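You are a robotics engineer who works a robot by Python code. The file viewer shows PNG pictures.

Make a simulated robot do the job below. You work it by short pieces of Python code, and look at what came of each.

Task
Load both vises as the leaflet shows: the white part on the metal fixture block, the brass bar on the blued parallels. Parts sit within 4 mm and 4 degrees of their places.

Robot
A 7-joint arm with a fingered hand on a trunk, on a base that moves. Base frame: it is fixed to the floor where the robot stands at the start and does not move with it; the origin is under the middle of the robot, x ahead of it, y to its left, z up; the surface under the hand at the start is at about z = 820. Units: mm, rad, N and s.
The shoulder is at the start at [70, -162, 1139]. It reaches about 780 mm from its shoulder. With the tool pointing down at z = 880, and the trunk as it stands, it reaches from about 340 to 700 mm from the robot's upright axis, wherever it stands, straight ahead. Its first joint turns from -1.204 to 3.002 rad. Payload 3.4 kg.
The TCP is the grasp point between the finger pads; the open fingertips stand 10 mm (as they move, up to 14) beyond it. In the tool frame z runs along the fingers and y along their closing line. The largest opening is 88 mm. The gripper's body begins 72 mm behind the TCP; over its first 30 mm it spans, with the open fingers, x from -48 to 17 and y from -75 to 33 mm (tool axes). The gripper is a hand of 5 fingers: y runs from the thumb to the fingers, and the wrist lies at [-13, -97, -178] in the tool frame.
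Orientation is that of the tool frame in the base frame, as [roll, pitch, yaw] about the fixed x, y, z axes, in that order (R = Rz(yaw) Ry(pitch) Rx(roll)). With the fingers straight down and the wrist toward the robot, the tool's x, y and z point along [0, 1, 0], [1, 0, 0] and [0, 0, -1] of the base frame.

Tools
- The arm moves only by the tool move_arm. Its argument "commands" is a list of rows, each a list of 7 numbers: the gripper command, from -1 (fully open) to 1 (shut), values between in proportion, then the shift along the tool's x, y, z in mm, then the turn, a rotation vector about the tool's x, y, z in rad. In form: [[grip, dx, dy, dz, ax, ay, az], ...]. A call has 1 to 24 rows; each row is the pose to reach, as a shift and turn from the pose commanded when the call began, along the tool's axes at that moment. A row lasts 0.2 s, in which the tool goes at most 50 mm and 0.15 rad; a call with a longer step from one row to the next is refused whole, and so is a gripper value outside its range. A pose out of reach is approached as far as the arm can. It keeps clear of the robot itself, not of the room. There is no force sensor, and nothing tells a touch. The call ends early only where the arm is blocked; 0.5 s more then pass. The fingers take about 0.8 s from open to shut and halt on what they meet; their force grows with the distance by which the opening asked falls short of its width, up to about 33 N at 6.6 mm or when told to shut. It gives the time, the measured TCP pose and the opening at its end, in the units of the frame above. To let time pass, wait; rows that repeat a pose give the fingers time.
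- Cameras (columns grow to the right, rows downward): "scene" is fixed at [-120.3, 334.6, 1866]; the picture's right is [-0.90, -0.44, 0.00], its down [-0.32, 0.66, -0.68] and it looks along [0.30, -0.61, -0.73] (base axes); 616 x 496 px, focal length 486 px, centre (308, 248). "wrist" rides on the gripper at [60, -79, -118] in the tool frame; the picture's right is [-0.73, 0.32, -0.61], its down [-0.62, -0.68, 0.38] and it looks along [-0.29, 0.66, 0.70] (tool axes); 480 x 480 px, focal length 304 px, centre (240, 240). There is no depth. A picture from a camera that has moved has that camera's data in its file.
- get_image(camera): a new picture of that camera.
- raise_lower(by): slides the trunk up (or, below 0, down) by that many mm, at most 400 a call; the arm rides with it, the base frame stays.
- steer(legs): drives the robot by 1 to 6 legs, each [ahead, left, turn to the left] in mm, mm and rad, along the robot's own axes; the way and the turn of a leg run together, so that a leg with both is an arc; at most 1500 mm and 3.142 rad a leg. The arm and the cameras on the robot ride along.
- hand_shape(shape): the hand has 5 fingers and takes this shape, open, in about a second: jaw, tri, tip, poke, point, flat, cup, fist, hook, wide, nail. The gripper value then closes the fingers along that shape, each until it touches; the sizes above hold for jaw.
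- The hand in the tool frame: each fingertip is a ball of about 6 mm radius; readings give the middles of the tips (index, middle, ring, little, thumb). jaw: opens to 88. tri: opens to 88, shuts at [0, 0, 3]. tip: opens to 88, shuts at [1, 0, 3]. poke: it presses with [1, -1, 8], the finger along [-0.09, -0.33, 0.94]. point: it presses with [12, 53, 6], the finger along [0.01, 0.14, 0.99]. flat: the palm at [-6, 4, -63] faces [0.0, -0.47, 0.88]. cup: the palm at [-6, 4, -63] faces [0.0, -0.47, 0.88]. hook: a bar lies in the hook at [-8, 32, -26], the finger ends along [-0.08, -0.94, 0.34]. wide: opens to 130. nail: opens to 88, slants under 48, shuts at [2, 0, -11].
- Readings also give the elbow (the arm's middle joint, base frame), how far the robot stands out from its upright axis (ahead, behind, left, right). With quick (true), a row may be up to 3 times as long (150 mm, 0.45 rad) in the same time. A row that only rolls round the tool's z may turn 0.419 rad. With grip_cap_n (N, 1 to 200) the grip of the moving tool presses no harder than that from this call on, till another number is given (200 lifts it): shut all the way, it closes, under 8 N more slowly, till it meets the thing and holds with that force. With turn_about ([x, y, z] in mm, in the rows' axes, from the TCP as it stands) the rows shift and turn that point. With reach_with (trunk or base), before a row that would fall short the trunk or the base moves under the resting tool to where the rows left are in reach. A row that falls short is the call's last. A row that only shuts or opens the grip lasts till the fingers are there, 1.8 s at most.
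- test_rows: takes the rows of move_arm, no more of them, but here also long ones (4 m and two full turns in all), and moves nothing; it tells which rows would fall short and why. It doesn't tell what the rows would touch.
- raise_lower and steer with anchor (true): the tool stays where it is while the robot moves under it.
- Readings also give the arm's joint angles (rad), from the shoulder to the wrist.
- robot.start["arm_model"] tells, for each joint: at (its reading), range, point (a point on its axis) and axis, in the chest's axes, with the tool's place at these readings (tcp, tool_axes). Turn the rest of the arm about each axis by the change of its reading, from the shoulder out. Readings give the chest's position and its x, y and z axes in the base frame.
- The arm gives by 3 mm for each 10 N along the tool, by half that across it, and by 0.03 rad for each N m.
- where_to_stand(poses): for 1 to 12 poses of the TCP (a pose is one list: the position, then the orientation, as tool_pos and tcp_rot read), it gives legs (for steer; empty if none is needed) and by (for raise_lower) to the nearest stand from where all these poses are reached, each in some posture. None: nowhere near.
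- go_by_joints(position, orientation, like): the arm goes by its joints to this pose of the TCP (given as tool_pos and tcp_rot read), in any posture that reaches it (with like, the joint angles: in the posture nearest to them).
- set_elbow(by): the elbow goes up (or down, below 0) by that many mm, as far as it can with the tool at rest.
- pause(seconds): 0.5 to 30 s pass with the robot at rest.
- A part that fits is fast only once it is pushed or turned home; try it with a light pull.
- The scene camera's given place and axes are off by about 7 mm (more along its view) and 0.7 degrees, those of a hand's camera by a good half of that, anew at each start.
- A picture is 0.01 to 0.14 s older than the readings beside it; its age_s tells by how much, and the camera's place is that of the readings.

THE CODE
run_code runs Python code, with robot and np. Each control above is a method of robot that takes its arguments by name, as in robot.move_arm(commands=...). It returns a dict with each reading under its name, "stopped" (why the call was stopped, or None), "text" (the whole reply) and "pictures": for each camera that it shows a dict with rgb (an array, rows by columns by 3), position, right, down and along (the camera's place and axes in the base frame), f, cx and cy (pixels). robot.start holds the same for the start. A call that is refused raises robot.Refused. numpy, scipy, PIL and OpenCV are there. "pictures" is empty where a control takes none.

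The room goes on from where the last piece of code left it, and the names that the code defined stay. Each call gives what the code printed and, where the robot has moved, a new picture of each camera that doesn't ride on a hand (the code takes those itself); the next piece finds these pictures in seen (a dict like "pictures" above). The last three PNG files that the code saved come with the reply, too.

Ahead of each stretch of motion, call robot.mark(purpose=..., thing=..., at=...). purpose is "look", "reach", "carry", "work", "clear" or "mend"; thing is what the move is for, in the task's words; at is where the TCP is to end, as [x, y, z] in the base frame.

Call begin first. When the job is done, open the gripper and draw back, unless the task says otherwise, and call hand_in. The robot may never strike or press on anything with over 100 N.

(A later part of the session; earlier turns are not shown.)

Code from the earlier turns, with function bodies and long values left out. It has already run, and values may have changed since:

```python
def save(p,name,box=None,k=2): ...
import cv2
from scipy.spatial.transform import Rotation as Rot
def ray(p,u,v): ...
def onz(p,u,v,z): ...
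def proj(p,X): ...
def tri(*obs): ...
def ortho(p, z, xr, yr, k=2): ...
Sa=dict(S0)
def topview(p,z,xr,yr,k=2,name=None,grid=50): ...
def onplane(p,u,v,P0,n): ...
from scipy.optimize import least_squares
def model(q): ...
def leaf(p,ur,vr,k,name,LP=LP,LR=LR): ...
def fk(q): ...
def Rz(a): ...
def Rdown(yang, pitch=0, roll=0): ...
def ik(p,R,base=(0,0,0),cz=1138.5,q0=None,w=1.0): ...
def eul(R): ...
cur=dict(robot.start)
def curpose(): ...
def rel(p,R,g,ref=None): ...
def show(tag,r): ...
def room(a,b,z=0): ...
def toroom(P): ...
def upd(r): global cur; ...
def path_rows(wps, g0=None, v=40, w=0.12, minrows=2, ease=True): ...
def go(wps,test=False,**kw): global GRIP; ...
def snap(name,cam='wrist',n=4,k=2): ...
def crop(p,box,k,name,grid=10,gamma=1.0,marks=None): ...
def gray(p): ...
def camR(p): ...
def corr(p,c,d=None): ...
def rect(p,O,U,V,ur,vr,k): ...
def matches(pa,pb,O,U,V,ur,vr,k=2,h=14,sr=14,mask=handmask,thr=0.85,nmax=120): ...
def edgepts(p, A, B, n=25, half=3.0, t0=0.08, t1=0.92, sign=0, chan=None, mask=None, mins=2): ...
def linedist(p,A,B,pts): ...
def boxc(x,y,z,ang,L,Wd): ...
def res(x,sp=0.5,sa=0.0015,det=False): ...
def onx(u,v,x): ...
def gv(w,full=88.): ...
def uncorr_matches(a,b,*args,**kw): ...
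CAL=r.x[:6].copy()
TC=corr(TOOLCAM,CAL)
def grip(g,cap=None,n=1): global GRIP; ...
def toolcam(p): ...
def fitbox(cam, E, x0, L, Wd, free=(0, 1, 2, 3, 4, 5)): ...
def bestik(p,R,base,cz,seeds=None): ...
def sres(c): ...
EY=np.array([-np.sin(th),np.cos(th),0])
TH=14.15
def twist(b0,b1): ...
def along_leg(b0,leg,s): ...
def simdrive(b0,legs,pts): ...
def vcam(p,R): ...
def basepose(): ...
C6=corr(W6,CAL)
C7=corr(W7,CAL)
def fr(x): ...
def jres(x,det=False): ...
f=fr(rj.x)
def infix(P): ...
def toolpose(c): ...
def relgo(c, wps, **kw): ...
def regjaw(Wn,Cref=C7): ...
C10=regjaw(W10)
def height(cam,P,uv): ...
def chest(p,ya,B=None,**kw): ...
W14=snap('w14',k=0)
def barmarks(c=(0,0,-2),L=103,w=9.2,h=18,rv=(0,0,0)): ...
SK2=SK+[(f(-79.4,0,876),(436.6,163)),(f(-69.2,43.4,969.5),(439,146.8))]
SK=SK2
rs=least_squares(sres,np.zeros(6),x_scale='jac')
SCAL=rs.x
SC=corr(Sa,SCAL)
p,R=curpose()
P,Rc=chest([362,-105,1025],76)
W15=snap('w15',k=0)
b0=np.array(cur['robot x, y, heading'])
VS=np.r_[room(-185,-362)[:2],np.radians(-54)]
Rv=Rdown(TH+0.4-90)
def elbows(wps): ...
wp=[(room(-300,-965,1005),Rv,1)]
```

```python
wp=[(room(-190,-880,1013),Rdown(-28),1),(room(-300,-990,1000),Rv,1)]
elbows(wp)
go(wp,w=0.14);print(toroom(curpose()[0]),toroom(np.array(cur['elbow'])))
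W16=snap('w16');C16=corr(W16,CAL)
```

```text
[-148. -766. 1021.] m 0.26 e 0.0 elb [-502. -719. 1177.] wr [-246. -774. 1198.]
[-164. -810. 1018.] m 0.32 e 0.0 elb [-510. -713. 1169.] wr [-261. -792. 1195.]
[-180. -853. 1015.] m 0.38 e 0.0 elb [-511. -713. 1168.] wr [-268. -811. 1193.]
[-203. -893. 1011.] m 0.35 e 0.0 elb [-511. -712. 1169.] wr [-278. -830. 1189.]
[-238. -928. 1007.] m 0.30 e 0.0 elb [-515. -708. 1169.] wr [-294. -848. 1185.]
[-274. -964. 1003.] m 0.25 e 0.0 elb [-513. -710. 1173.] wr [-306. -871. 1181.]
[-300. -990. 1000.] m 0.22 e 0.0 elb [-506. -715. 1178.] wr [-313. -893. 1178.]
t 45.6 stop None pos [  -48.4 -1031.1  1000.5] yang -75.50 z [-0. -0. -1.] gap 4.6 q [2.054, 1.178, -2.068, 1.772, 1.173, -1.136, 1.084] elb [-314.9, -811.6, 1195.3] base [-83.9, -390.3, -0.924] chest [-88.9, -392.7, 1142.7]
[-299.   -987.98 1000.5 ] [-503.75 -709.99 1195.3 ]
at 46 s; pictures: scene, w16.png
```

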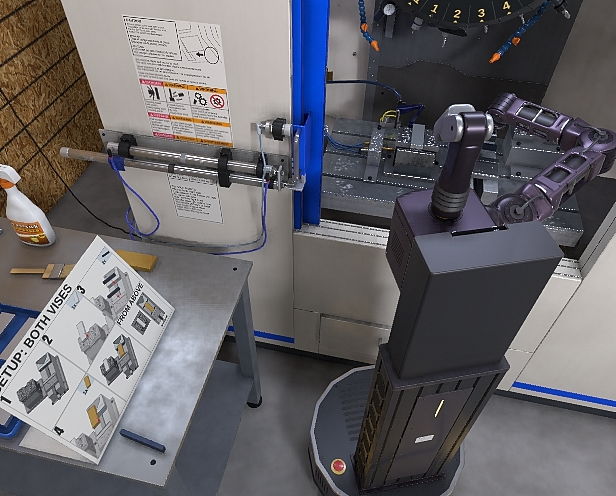

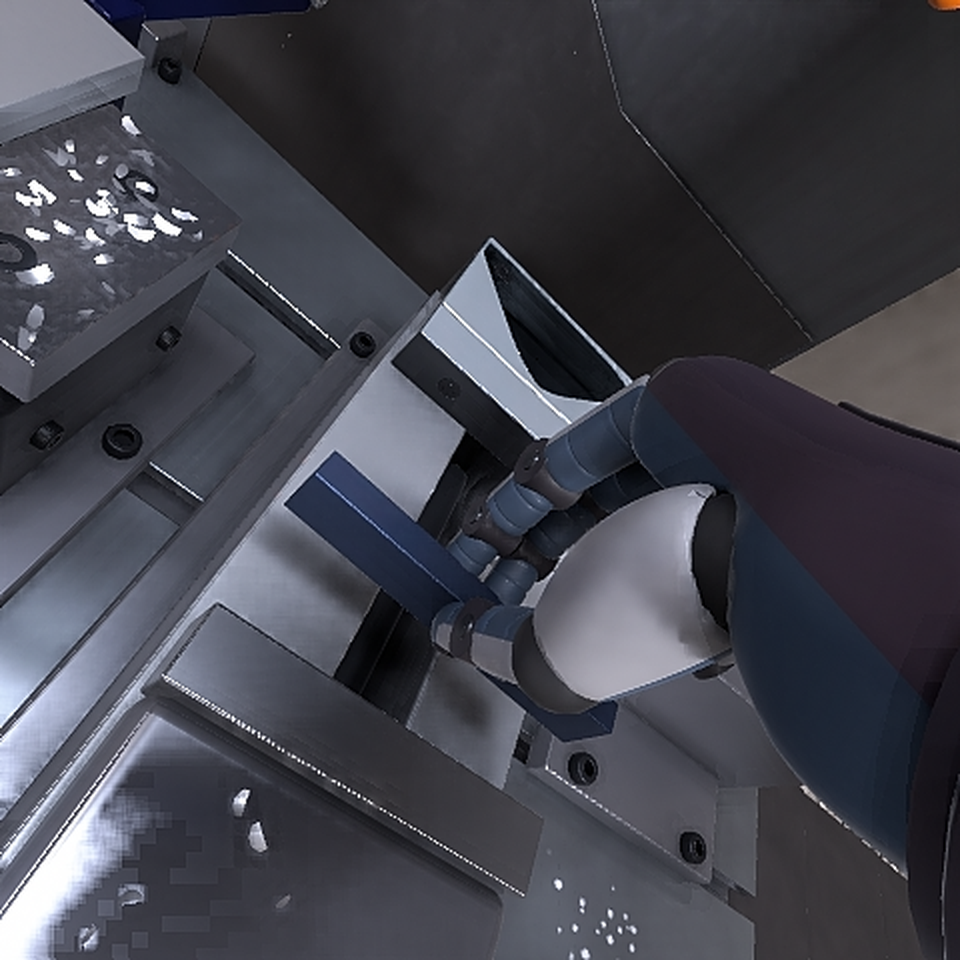

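```python
crop(W16,(160,105,330,260),6.5,'a.png',gamma=0.6)
crop(W16,(60,280,300,460),5,'b.png',gamma=0.6)
crop(W16,(0,0,140,240),4.5,'c.png',gamma=0.6)
print('nozzle',toroom(tri((C16,468,3),(SC,490,62))[0]))
for nm,o in (('farL',((C16,210.5,166),(SC,460.6,132.3))),('nearL',((C16,108,302),(SC,461,154.2))),('nearR',((C16,272,409),(SC,499,158.7))),('bolt',((C16,61,220),(C7,70,448),(C6,326,456))),('vbolt',((C16,181,172),(C6,394,474)))):
    X,e=tri(*o);print(nm,toroom(X),np.round(e,1).tolist())
```

```text
nozzle [ -312.72 -1247.74  1135.11]
farL [ -252.78 -1088.54   967.27] [[0.6, 1.4], [-0.3, -0.2]]
nearL [-252.77 -960.45  970.37] [[1.8, 1.5], [-0.4, -0.1]]
nearR [-367.27 -963.62  968.46] [[2.6, 0.0], [-0.4, 0.3]]
bolt [ -195.02 -1028.38   876.48] [[2.5, -0.4], [-1.3, -2.1], [-0.2, -0.5]]
vbolt [ -238.02 -1155.51   878.14] [[-0.1, -1.1], [-0.5, 0.8]]
at 46 s; pictures: a.png, b.png, c.png
```

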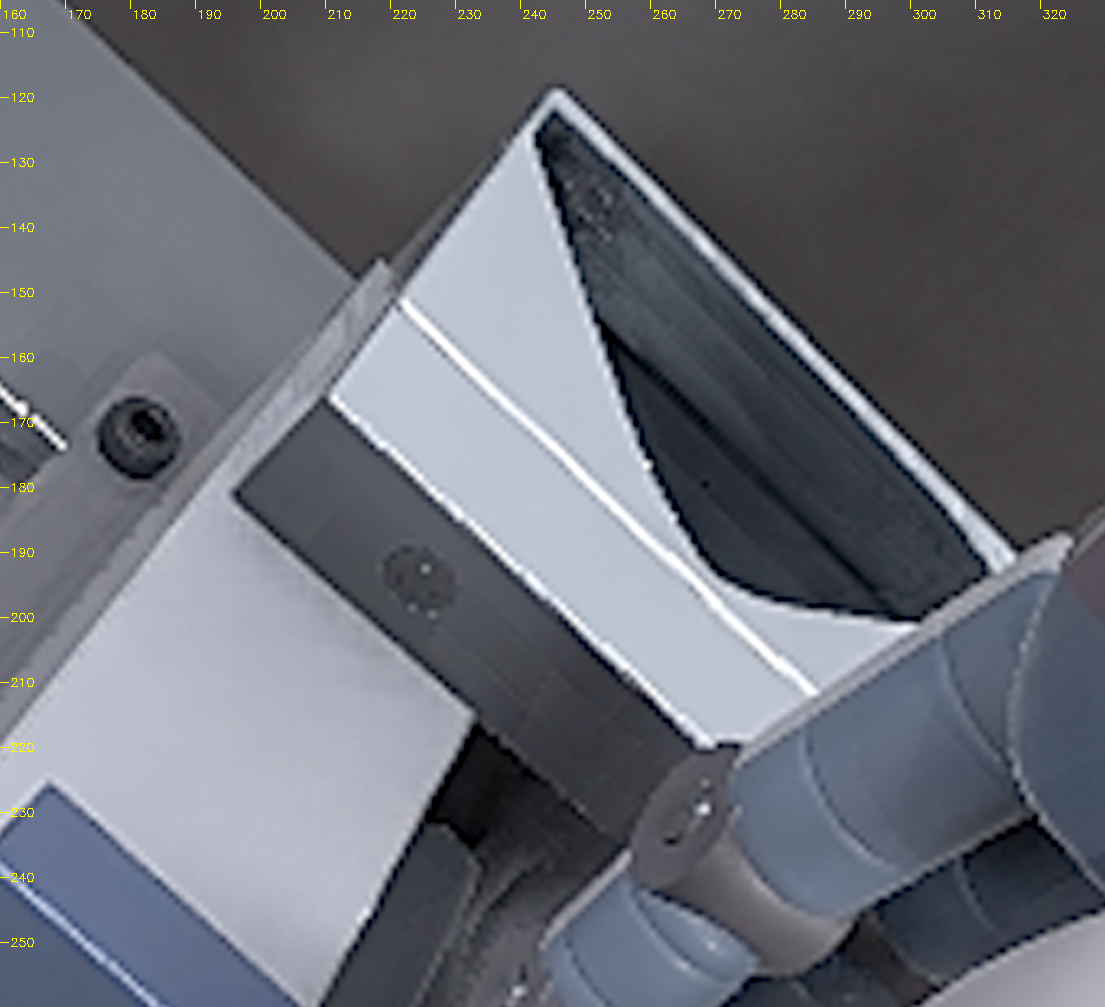

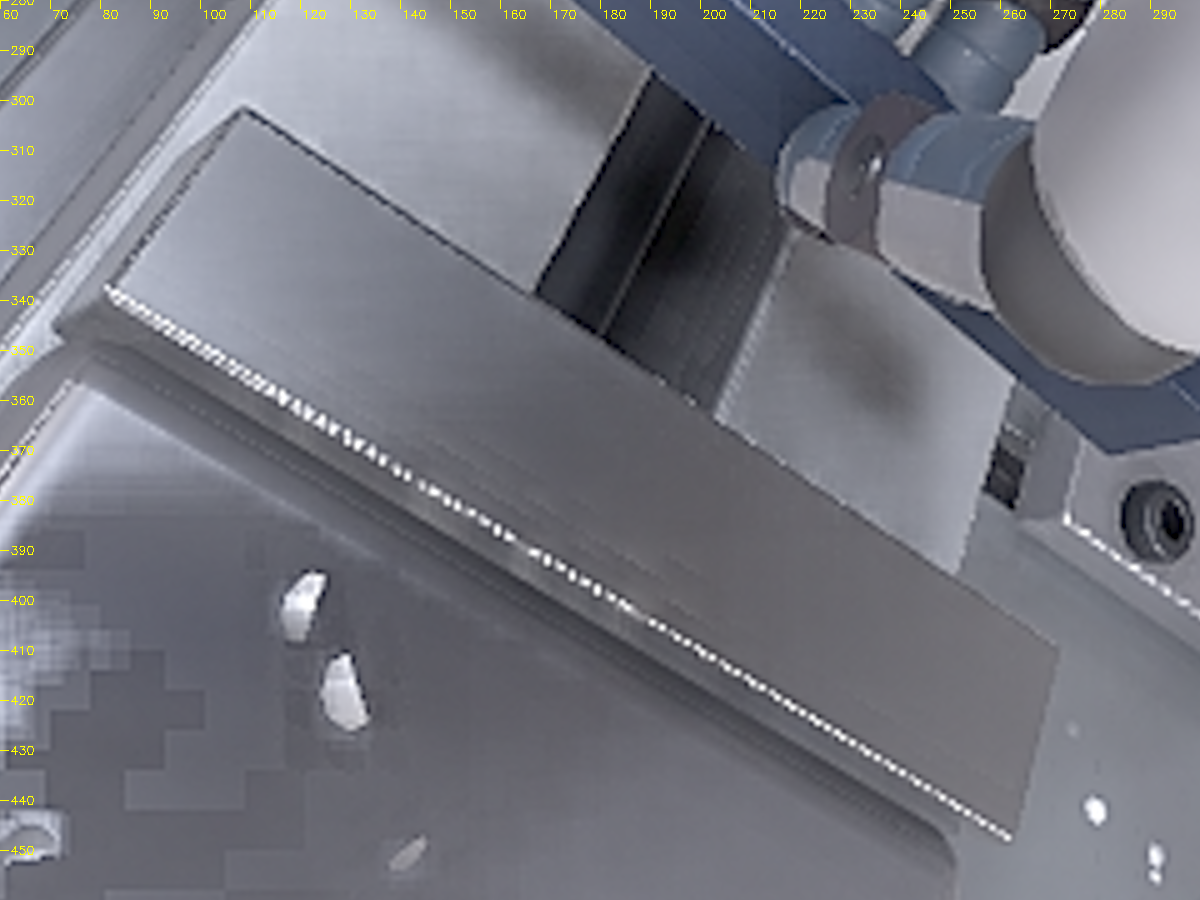

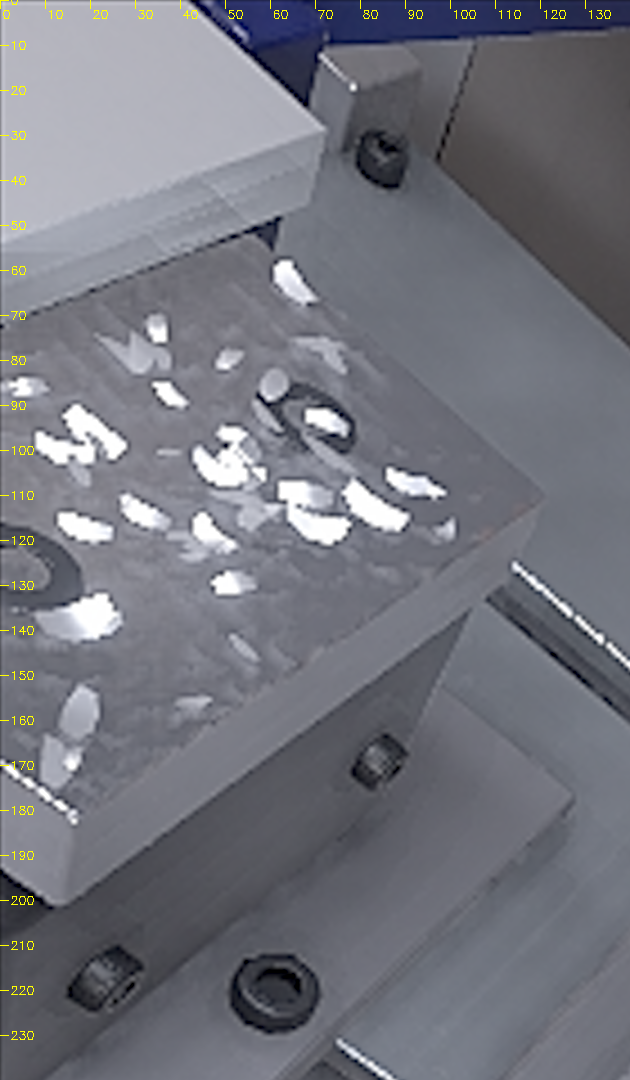

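```python
print('fix jaw FO',toroom(tri((C16,16.5,182),(C7,35,393),(C6,376.7,462.5))[0]),'BI',toroom(tri((C16,57,52),(C7,243,379))[0]),tri((C16,57,52),(C7,243,379))[1],'BO',toroom(tri((C16,121,110),(C6,420,445))[0]))
X,e=tri((C16,72.3,28.3),(C10,279.8,392.3));print('white far corner',toroom(X),e,height(C16,X,(68.5,46)))
for z in (964,968,972):
    fl,fr_,nl,nr=[toroom(onz(C16,*uv,z)) for uv in ((210.3,166.3),(268,219.3),(108.7,301.5),(271.7,409.3))]
    h=height(C16,room(*fl),(195.7,181))[0][0]
    sl=[toroom(onz(C16,*uv,z-h))[:2].round(1).tolist() for uv in ((233,214.7),(167.3,338.3),(202.5,364),(251.5,394.3))]
    print(z,fl,fr_,nl,nr,'w %.1f open %.1f h %.1f'%(np.linalg.norm(nl-nr),nl[1]-fl[1],h),'ang',np.degrees(np.arctan2(*(fl-fr_)[1::-1])).round(2),np.degrees(np.arctan2(*(nl-nr)[1::-1])).round(2),sl)
crop(W16,(130,210,320,385),6,'a.png',gamma=0.6,marks=barmarks())
```

```text
fix jaw FO [-185.2  -985.02  968.83] BI [ -135.19 -1074.47   963.16] [array([1.72, 0.78]), array([-0.21, -1.77])] BO [ -184.3  -1067.92   969.38]
white far corner [ -129.48 -1093.61   970.18] [array([1.84, 0.66]), array([-0.52, -1.83])] (array([13.63]), array([1.11, 0.29]))
964 [ -252.11 -1092.79   964.  ] [ -316.27 -1093.26   964.  ] [-252.43 -963.28  964.  ] [-368.95 -964.21  964.  ] w 116.5 open 129.5 h 22.3 ang 0.42 0.45 [[-294.5, -1092.4], [-295.8, -972.7], [-324.6, -971.7], [-367.6, -973.2]]
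968 [ -251.73 -1088.02   968.  ] [ -314.25 -1088.47   968.  ] [-252.05 -961.82  968.  ] [-365.59 -962.72  968.  ] w 113.5 open 126.2 h 21.7 ang 0.42 0.45 [[-293.0, -1087.7], [-294.3, -971.0], [-322.4, -970.1], [-364.3, -971.5]]
972 [ -251.35 -1083.25   972.  ] [ -312.24 -1083.69   972.  ] [-251.66 -960.36  972.  ] [-362.23 -961.23  972.  ] w 110.6 open 122.9 h 21.1 ang 0.42 0.45 [[-291.5, -1082.9], [-292.8, -969.3], [-320.2, -968.4], [-361.0, -969.8]]
at 46 s; pictures: a.png
```

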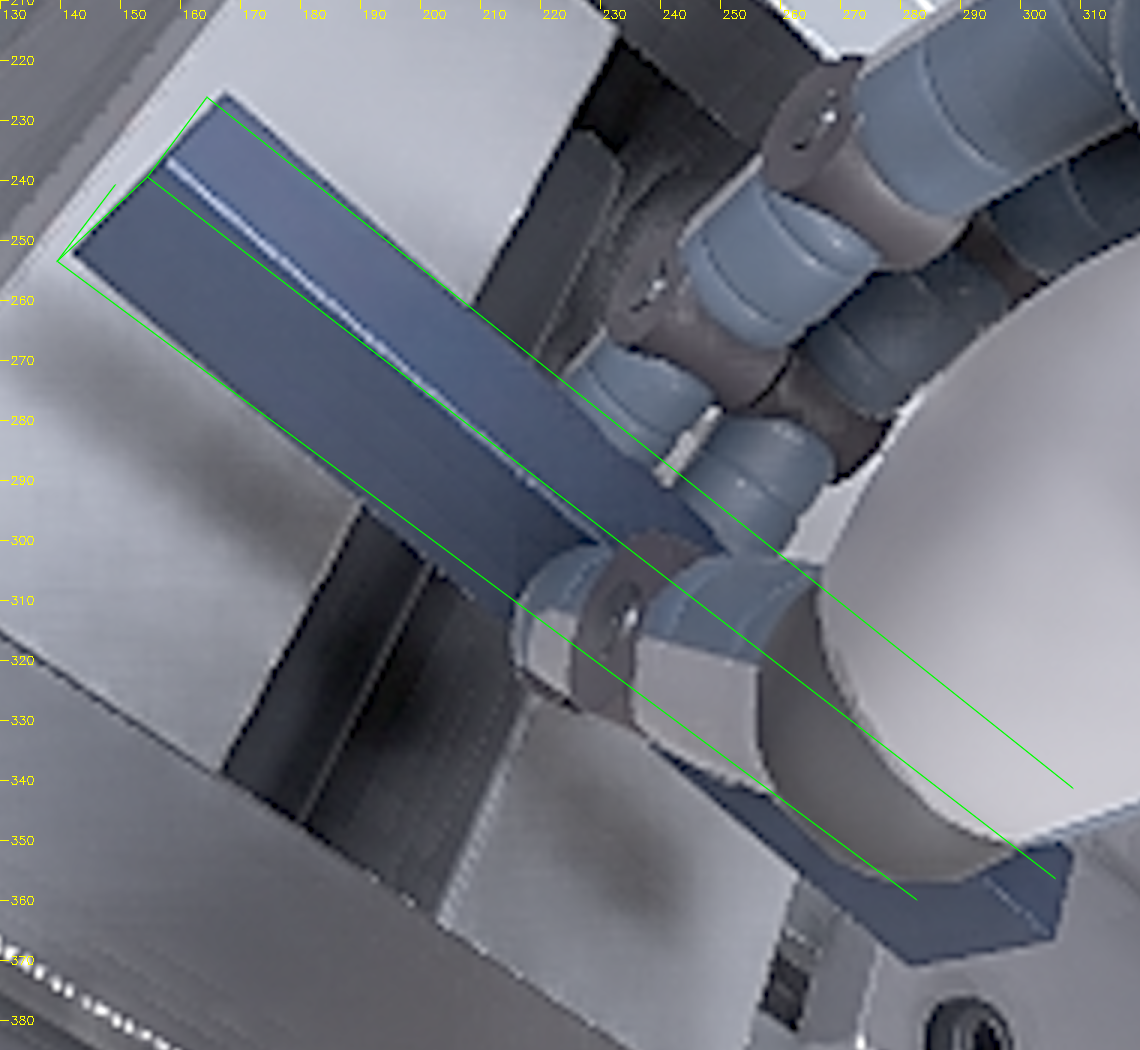

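```python
PL,PW,PH=102.8,9.2,18.3
def barpts(x,L=None,w=None,h=None):
    L=L or PL;w=w or PW;h=h or PH
    loc=np.array([[L/2,w/2,0],[L/2,-w/2,0],[L/2,-w/2,h],[-L/2,-w/2,0],[-L/2,-w/2,h],[-L/2,w/2,0]])
    return x[:3]+Rot.from_rotvec(x[3:6]).apply(loc)
def fitbar(Wp,uv,cam=None,x0=None,dims=None,name=None,ymid=None):
    cam=cam or TC;dims=dims or (None,)*3
    x=np.r_[0,0,-2,0,0,0.] if x0 is None else x0
    ids=[i for i,u in enumerate(uv) if u is not None];U_=np.array([uv[i] for i in ids])
    r=least_squares(lambda x:(proj(cam,barpts(x,*dims)[ids])-U_).ravel(),x,x_scale='jac');x=r.x
    q=proj(cam,barpts(x,*dims));E=[]
    for i,j,t0,t1 in ((0,5,.03,.36),(1,3,.03,.42),(2,4,.03,.48),(2,4,.72,.96)):
        E.append((i,j,edgepts(Wp,q[i],q[j],n=10,half=1.2,t0=t0,t1=t1,mins=1.5)))
    def fr(x):
        P=barpts(x,*dims)
        return np.r_[(proj(cam,P[ids])-U_).ravel()/0.5,np.concatenate([linedist(cam,P[i],P[j],e) for i,j,e in E if i!=1])/0.5]
    r=least_squares(fr,x,x_scale='jac',loss='soft_l1');x=r.x
    print('top centre',x[:3],'rot',np.degrees(x[3:]),'res',(proj(cam,barpts(x,*dims)[ids])-U_).round(1).tolist(),'sd',(np.sqrt(np.diag(np.linalg.inv(r.jac.T@r.jac)))*[1,1,1,57,57,57]))
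    if name:
        P=proj(cam,barpts(x,*dims));crop(Wp,(130,210,320,385),6,name,gamma=0.6,marks=[P[[5,0,1,3,5]],P[[1,2,4,3]]])
    return x
x14=fitbar(W14,[(164.5,227.8),(154.5,239.5),(138.3,254.7),(305.5,359.5),(281.5,364),None])
x15=fitbar(W15,[(166,225.2),(156,237),(139.7,252.7),(303.3,363.8),(279.3,367.5),None])
x16=fitbar(W16,[(167.5,225.5),(157.7,236.5),(142,252),(305.7,366.3),(282,371),None],name='a.png')
print(toolpose(corr(W14,CAL))[0])
```

```text
top centre [-0.18 -0.87 -1.43] rot [ 2.66 -0.37  1.11] res [[-0.4, -0.3], [-0.2, 0.6], [0.1, 0.9], [-0.3, 0.0], [-0.1, 0.4]] sd [0.19 0.54 0.68 0.78 0.61 0.42]
top centre [-0.01 -1.42 -1.43] rot [2.42 0.13 3.39] res [[0.2, -0.0], [-0.1, 0.1], [0.0, -0.2], [-0.1, -0.1], [-0.1, 0.5]] sd [0.16 0.49 0.61 0.7  0.55 0.39]
top centre [-0.51 -1.39 -1.69] rot [ 3.02 -1.6   5.26] res [[0.4, -0.3], [-0.3, -0.0], [-0.0, 0.6], [-0.1, 0.1], [-0.3, 0.4]] sd [0.19 0.48 0.59 0.72 0.59 0.42]
[368.36  48.24 838.6 ]
at 46 s; pictures: a.png
```

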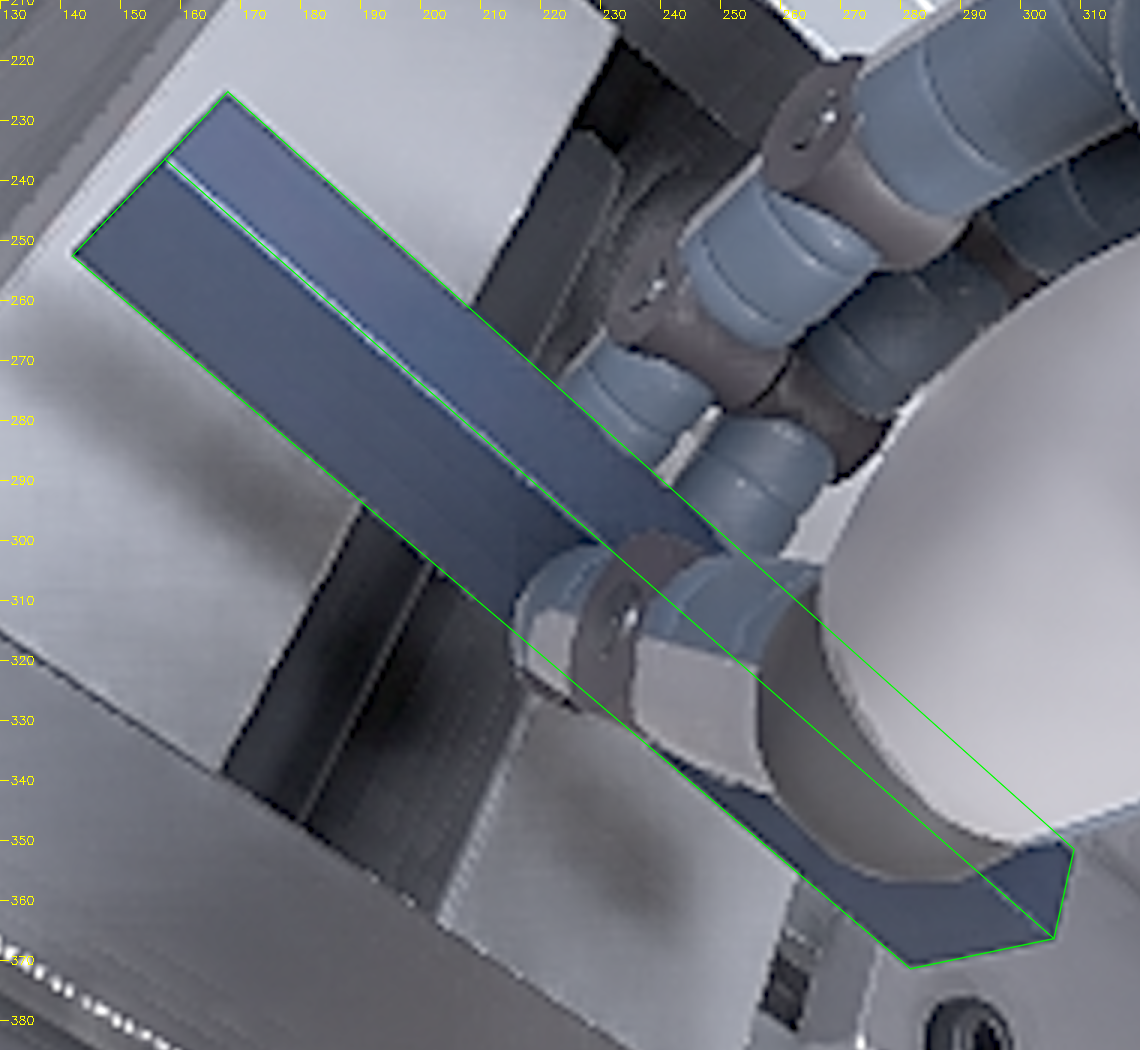

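```python
VA=TH+0.43;VU=Rz(np.radians(VA))@[1,0,0];VV=Rz(np.radians(VA))@[0,1,0]
ZJ=971.0
fl,nl,nr=[onz(C16,*uv,ZJ) for uv in ((210.3,166.3),(108.7,301.5),(271.7,409.3))]
VW=np.linalg.norm(nl-nr);VOP=(nl-fl)@VV;VO=(nl+nr)/2-VV*VOP;VO[2]=0;ZB=ZJ-21.3;print(toroom(VO),VW,VOP)
def g(X,Y,Z): return VO+X*VU+Y*VV+np.array([0,0,Z])
def invise(P): P=np.asarray(P);return np.stack([(P-VO)@VU,(P-VO)@VV,P[...,2]],-1)
Rv=Rdown(VA-90)
def tool_for(xh,Ptop,Rwant,keep_roll=True):
    rv=xh[3:].copy(); rv[0]=0
    R=Rwant@Rot.from_rotvec(rv).as_matrix().T
    return Ptop-R@xh[:3],R
P,R=tool_for(x16,g(0,24+4.6,ZB+18.6+6),Rv);print(invise(P))
relgo(C16,[(P+[0,0,16]+VV*6,R,1),(P,R,1)],v=22)
W17=snap('w17');C17=corr(W17,CAL);print(invise(toolpose(C17)[0]),cur['fingertips'])
```

```text
[ -306.48 -1084.87     0.  ] 111.31437469215803 123.71563550985405
[  0.68  27.27 972.62]
t 47.1 stop None pos [  -38.1 -1100.1   973. ] yang -69.95 z [ 0.02  0.01 -1.  ] gap 4.6 q [1.927, 1.042, -2.086, 1.381, 1.37, -0.876, 0.759] elb [-270.7, -834.9, 1191.1] base [-83.9, -390.3, -0.924] chest [-87.1, -393.3, 1139.2]
[  2.68  27.86 974.06] [[7.2, 6.7, 3.0], [-6.9, 5.6, 3.0], [-21.1, -3.9, -55.1], [-29.9, -5.0, -58.5], [-1.1, -8.9, 1.8]]
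at 47 s; pictures: scene, w17.png
```

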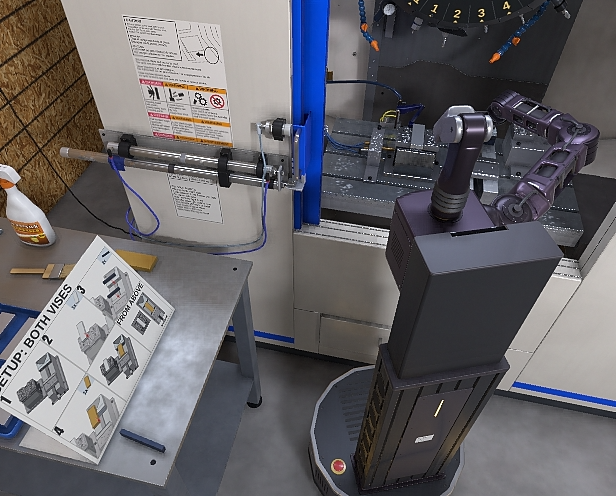

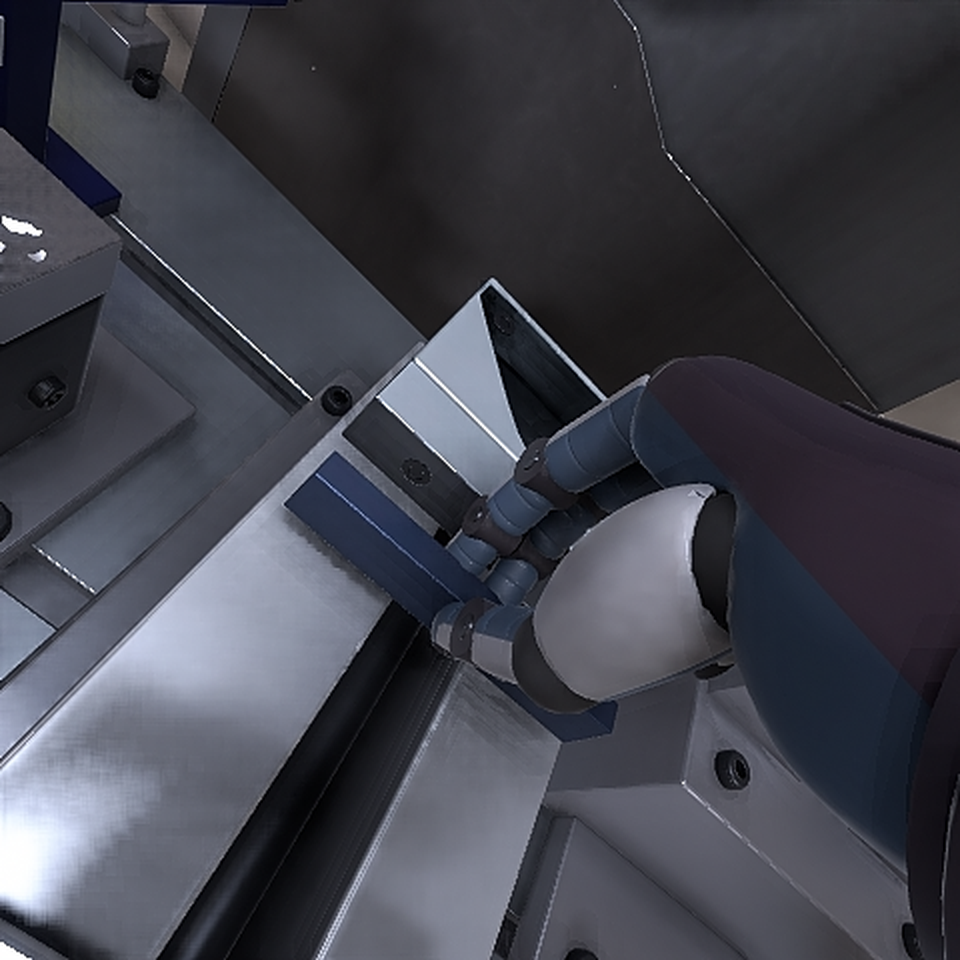

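```python
def vmodel():
    w=VW/2
    return dict(ftop=(g(w,0,ZJ),g(-w,0,ZJ)),fleft=(g(w,0,ZJ),g(w,-84,ZJ)),fbot=(g(w,0,ZB),g(14,0,ZB)),fvert=(g(w,0,ZJ),g(w,0,ZB)),fback=(g(w,-84,ZJ),g(-w,-84,ZJ)),
      slotL=(g(SL,0,ZB),g(SL,VOP,ZB)),slotR=(g(-SL,0,ZB),g(-SL,VOP,ZB)),bedL=(g(w,0,ZB),g(w,VOP,ZB)),bedR=(g(-w,0,ZB),g(-w,VOP,ZB)),
      ntop=(g(w,VOP,ZJ),g(-w,VOP,ZJ)),nleft=(g(w,VOP,ZJ),g(w,VOP+20,ZJ)),nright=(g(-w,VOP,ZJ),g(-w,VOP+20,ZJ)))
SL=13.8
def vmarks(c): return [proj(c,np.array(e)) for e in vmodel().values()]
crop(W17,(150,125,320,290),6.5,'a.png',gamma=0.6,marks=vmarks(C17))
crop(W17,(0,220,320,480),3.5,'b.png',gamma=0.6,marks=vmarks(C17),grid=20)
crop(W16,(60,105,330,460),3,'c.png',gamma=0.6,marks=vmarks(C16),grid=20)
for nm,o in (('farL',((C16,210.3,166.3),(C17,188.7,198.3))),('farLb',((C16,195.7,181),(C17,171,216.7))),('back',((C16,245.7,118.5),(C17,246,139))),('screw',((C16,224.3,194.3),(C17,208,235.5)))):
    X,e=tri(*o);print(nm,invise(X),np.round(e,1).tolist())
x17=fitbar(W17,[(167.5,225.5),(157.7,236.5),(142,252),(305.7,366.3),(282,371),None])
```

```text
farL [ 54.85  -5.68 966.43] [[-0.1, -0.4], [0.2, 0.6]]
farLb [ 55.12  -2.07 947.81] [[-0.1, -0.1], [0.1, 0.2]]
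back [ 54.87 -87.18 969.62] [[0.0, -0.1], [-0.0, 0.1]]
screw [ 31.29  -4.9  955.15] [[-0.1, -0.2], [0.1, 0.2]]
top centre [-0.51 -1.34 -1.59] rot [ 3.02 -1.71  5.32] res [[0.3, -0.2], [-0.4, -0.0], [-0.0, 0.6], [-0.1, 0.1], [-0.3, 0.4]] sd [0.19 0.48 0.59 0.73 0.6  0.43]
at 47 s; pictures: a.png, b.png, c.png
```

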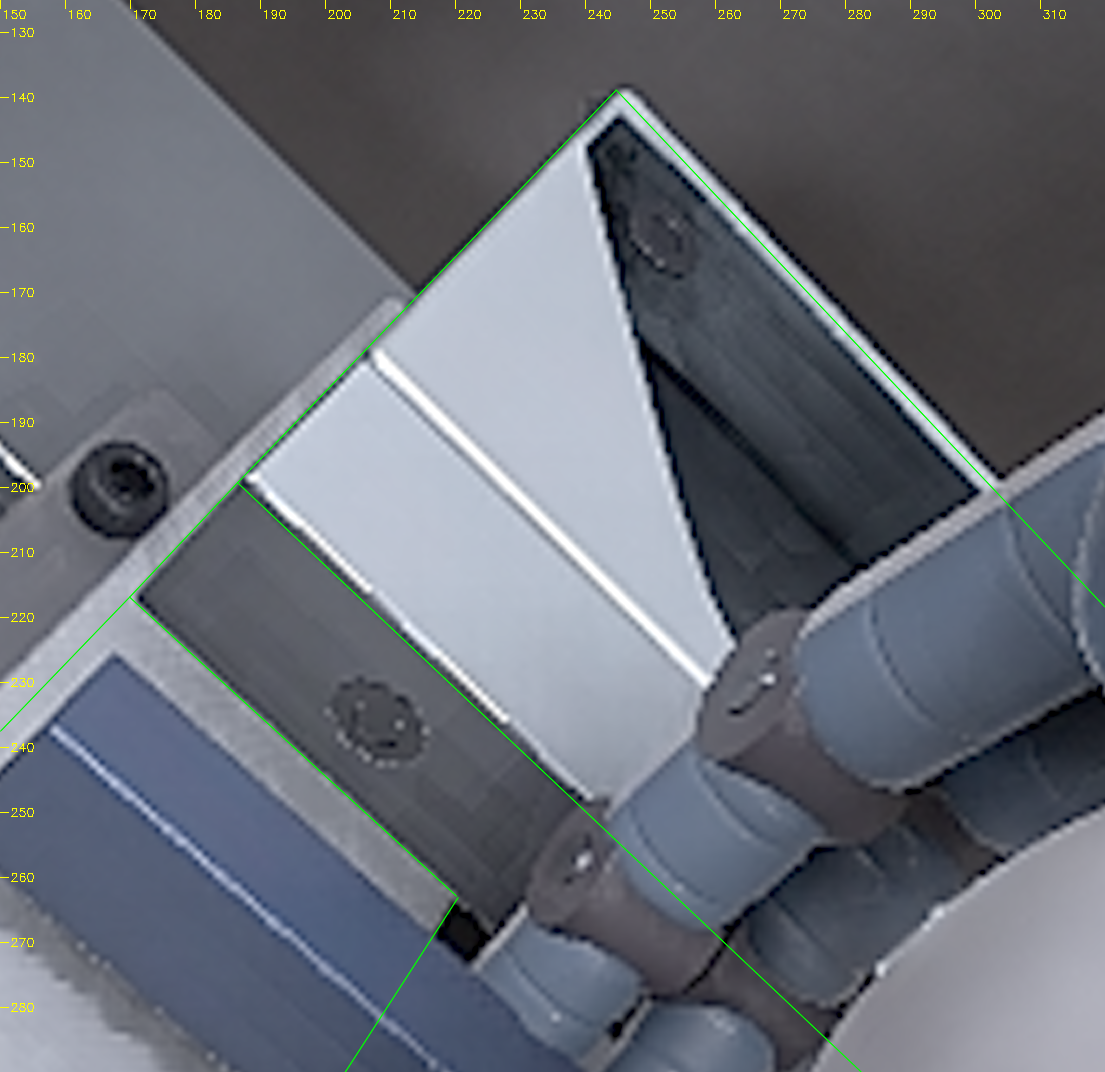

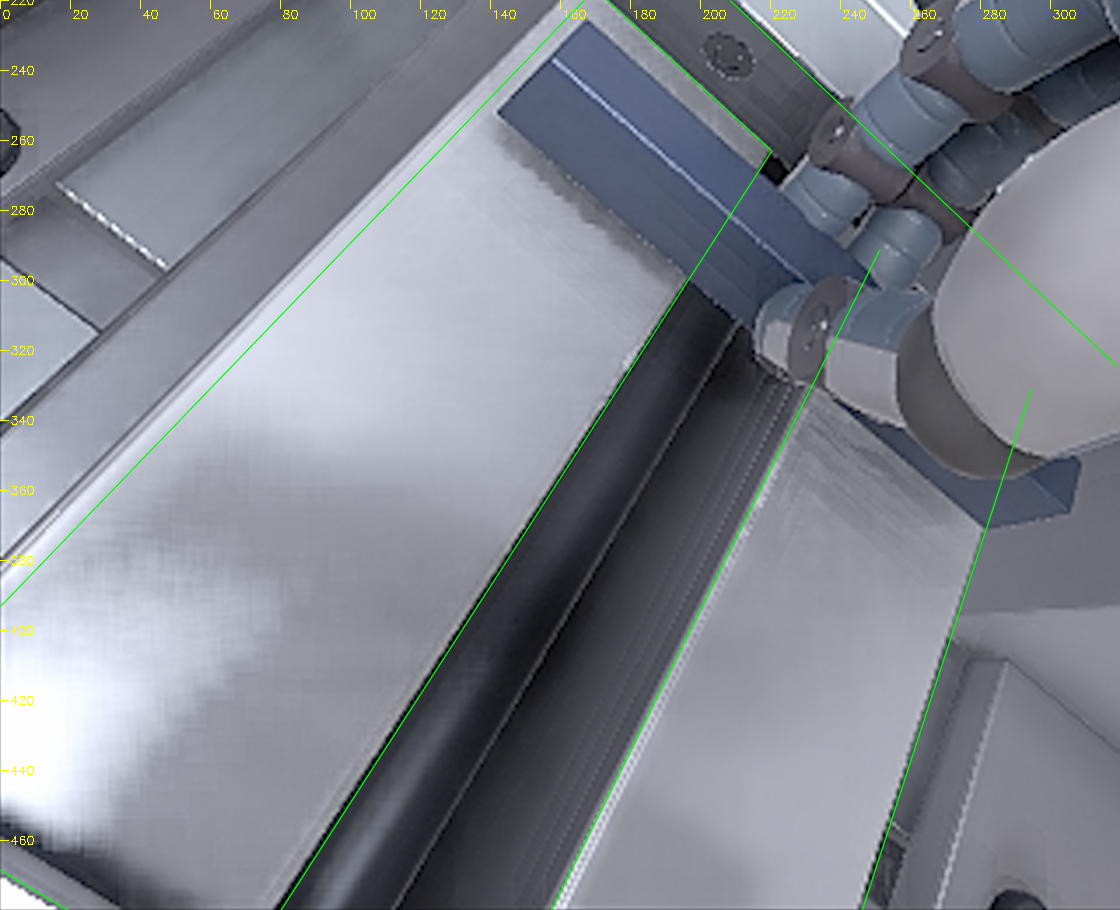

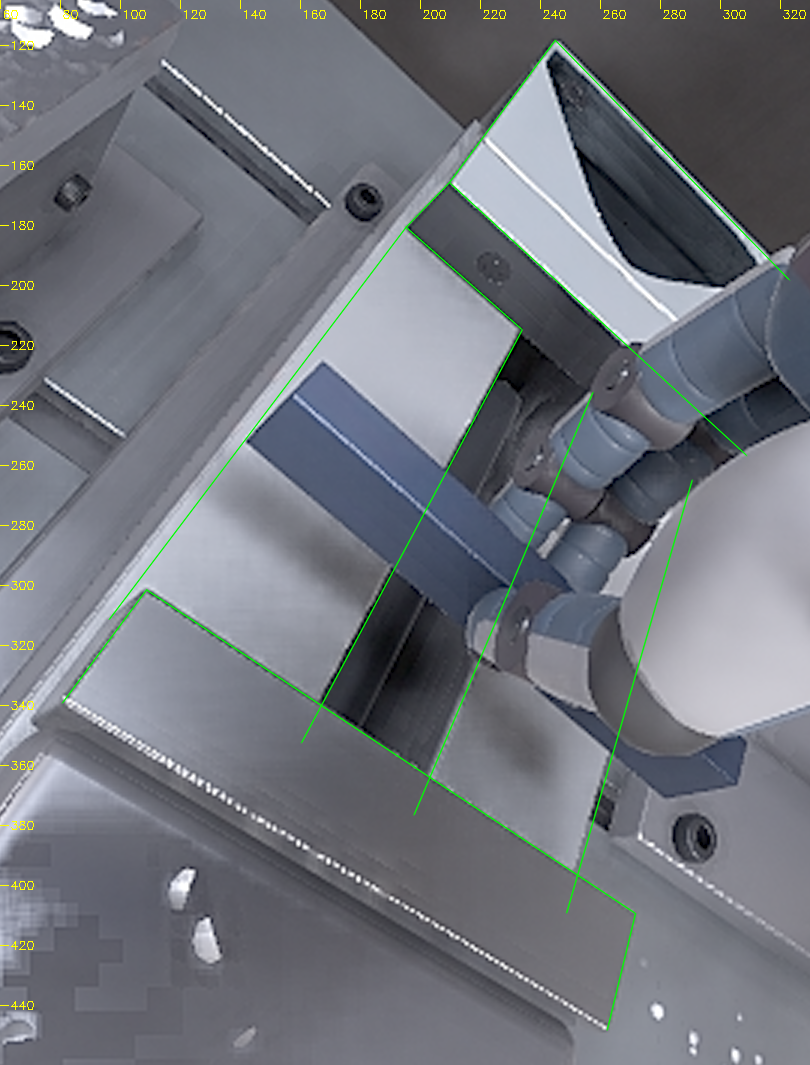

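```python
def hmask(extra=()):
    m=np.zeros((480,480),'uint8')
    cv2.fillPoly(m,[np.array([[208,345],[210,300],[218,270],[226,245],[255,215],[268,180],[340,168],[480,200],[480,480],[430,440],[365,345],[300,385],[250,392],[190,385],[190,345]])],1)
    for e in extra: 
        cv2.fillConvexPoly(m,cv2.convexHull(np.int32(e)),1)
    return cv2.dilate(m,np.ones((7,7),'uint8'))
def regvise(Wp,keys,extra=(),name=None,box=(0,100,340,480),k=3,half=2.5,d0=None):
    m=hmask(extra);d=np.zeros(6) if d0 is None else d0;M=vmodel()
    for it,hf in enumerate((half,1.5)):
        c=corr(Wp,CAL,d);E=[]
        for kx in keys:
            A,B=M[kx]
            E.append((kx,edgepts(Wp,proj(c,A),proj(c,B),n=16,half=hf,mask=m,mins=3,t0=.04,t1=.96)))
        def fr(d):
            c=corr(Wp,CAL,d);return np.r_[np.concatenate([linedist(c,*M[kx],e) for kx,e in E if len(e)])/0.6,d[:3]/0.0025,d[3:]/1.5]
        r=least_squares(fr,d,loss='soft_l1',x_scale='jac');d=r.x
    c=corr(Wp,CAL,d);print('reg',np.degrees(d[:3]),d[3:],{kx:(len(e),round(float(np.median(linedist(c,*M[kx],e))),2)) for kx,e in E if len(e)})
    if name: crop(Wp,box,k,name,gamma=0.6,marks=vmarks(c)+[q for kx,e in E for q in e],grid=20)
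    return c
def barhull(x,cam=None): return proj(cam or TC,barpts(x))
K=['ftop','fleft','fbot','fvert','slotL','slotR','bedR']
C16r=regvise(W16,K+['ntop','nleft','nright'],[barhull(x16)]);print(invise(toolpose(C16r)[0]))
C17r=regvise(W17,K,[barhull(x17)],name='a.png');p,R=toolpose(C17r);print(invise(p))
print(invise(p+barpts(x17)@R.T))
```

```text
reg [-0.44  0.06 -0.  ] [ 0.36  1.26 -0.91] {'ftop': (7, -0.41), 'fleft': (16, 0.27), 'fbot': (16, 0.19), 'fvert': (16, 0.2), 'slotL': (10, 1.06), 'ntop': (10, -0.1), 'nleft': (16, -0.18), 'nright': (16, -0.1)}
[  7.65  96.46 999.77]
reg [-0.09  0.07  0.32] [-0.45  0.68  0.19] {'ftop': (5, -1.12), 'fleft': (16, 0.0), 'fbot': (15, 0.2), 'fvert': (16, 0.07), 'slotL': (12, 0.27), 'slotR': (6, -1.0), 'bedR': (5, 0.38)}
[  2.72  28.19 974.44]
[[ 53.47  25.28 975.35]
 [ 53.41  34.47 975.82]
 [ 53.25  35.42 957.55]
 [-49.39  33.65 976.68]
 [-49.55  34.6  958.4 ]
 [-49.32  24.47 976.2 ]]
at 47 s; pictures: a.png
```

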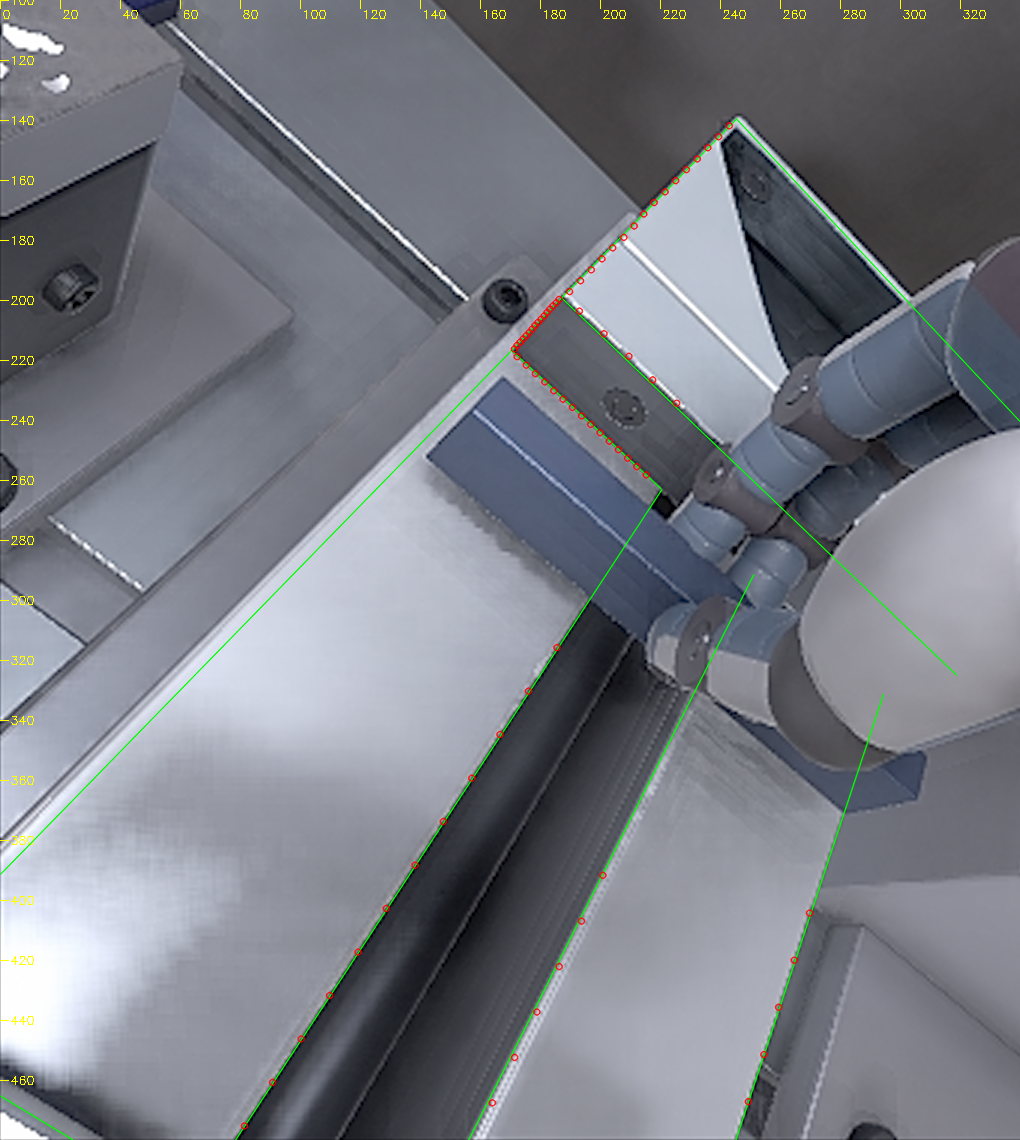

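```python
p,R=toolpose(C17r);z0=curpose()[0][2]
Pd=p-2.0*VU-0.5*VV
relgo(C17r,[(Pd+[0,0,-5],R,1),(Pd+[0,0,-9.6],R,1)],v=4);print('down',z0-curpose()[0][2])
W18=snap('w18',k=0)
x18=fitbar(W18,[(167.5,225.5),(157.7,236.5),(142,252),(305.7,366.3),(282,371),None],name='b.png')
C18=regvise(W18,K,[barhull(x18)],name='a.png',box=(100,130,340,400),k=4);p,R=toolpose(C18);print(invise(p));print(invise(p+barpts(x18)@R.T))
```

```text
t 48.4 stop None pos [  -39.  -1102.2   963. ] yang -69.95 z [ 0.02  0.01 -1.  ] gap 4.6 q [1.906, 1.044, -2.086, 1.375, 1.36, -0.857, 0.764] elb [-273.5, -833.5, 1186.1] base [-83.9, -390.3, -0.924] chest [-87.1, -393.3, 1139.2]
down 10.0
top centre [-0.63 -2.02 -2.25] rot [ 1.1  -1.19  4.06] res [[-0.3, 0.8], [-1.1, 1.9], [-0.5, 1.5], [0.3, -0.4], [0.2, -1.1]] sd [0.33 0.76 0.92 1.08 0.9  0.64]
reg [-0.28  1.55 -0.02] [ 3.6  -1.67 -4.93] {'ftop': (5, -0.32), 'fleft': (16, 1.2), 'fbot': (15, 0.1), 'fvert': (16, 1.01), 'slotL': (11, -0.28), 'slotR': (5, -0.43), 'bedR': (5, 1.27)}
[ -0.75  23.68 960.84]
[[ 49.92  22.18 961.78]
 [ 49.72  31.38 962.  ]
 [ 49.28  31.8  943.71]
 [-53.03  29.05 964.41]
 [-53.46  29.48 946.12]
 [-52.82  19.86 964.19]]
at 48 s; pictures: scene, b.png, a.png
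```

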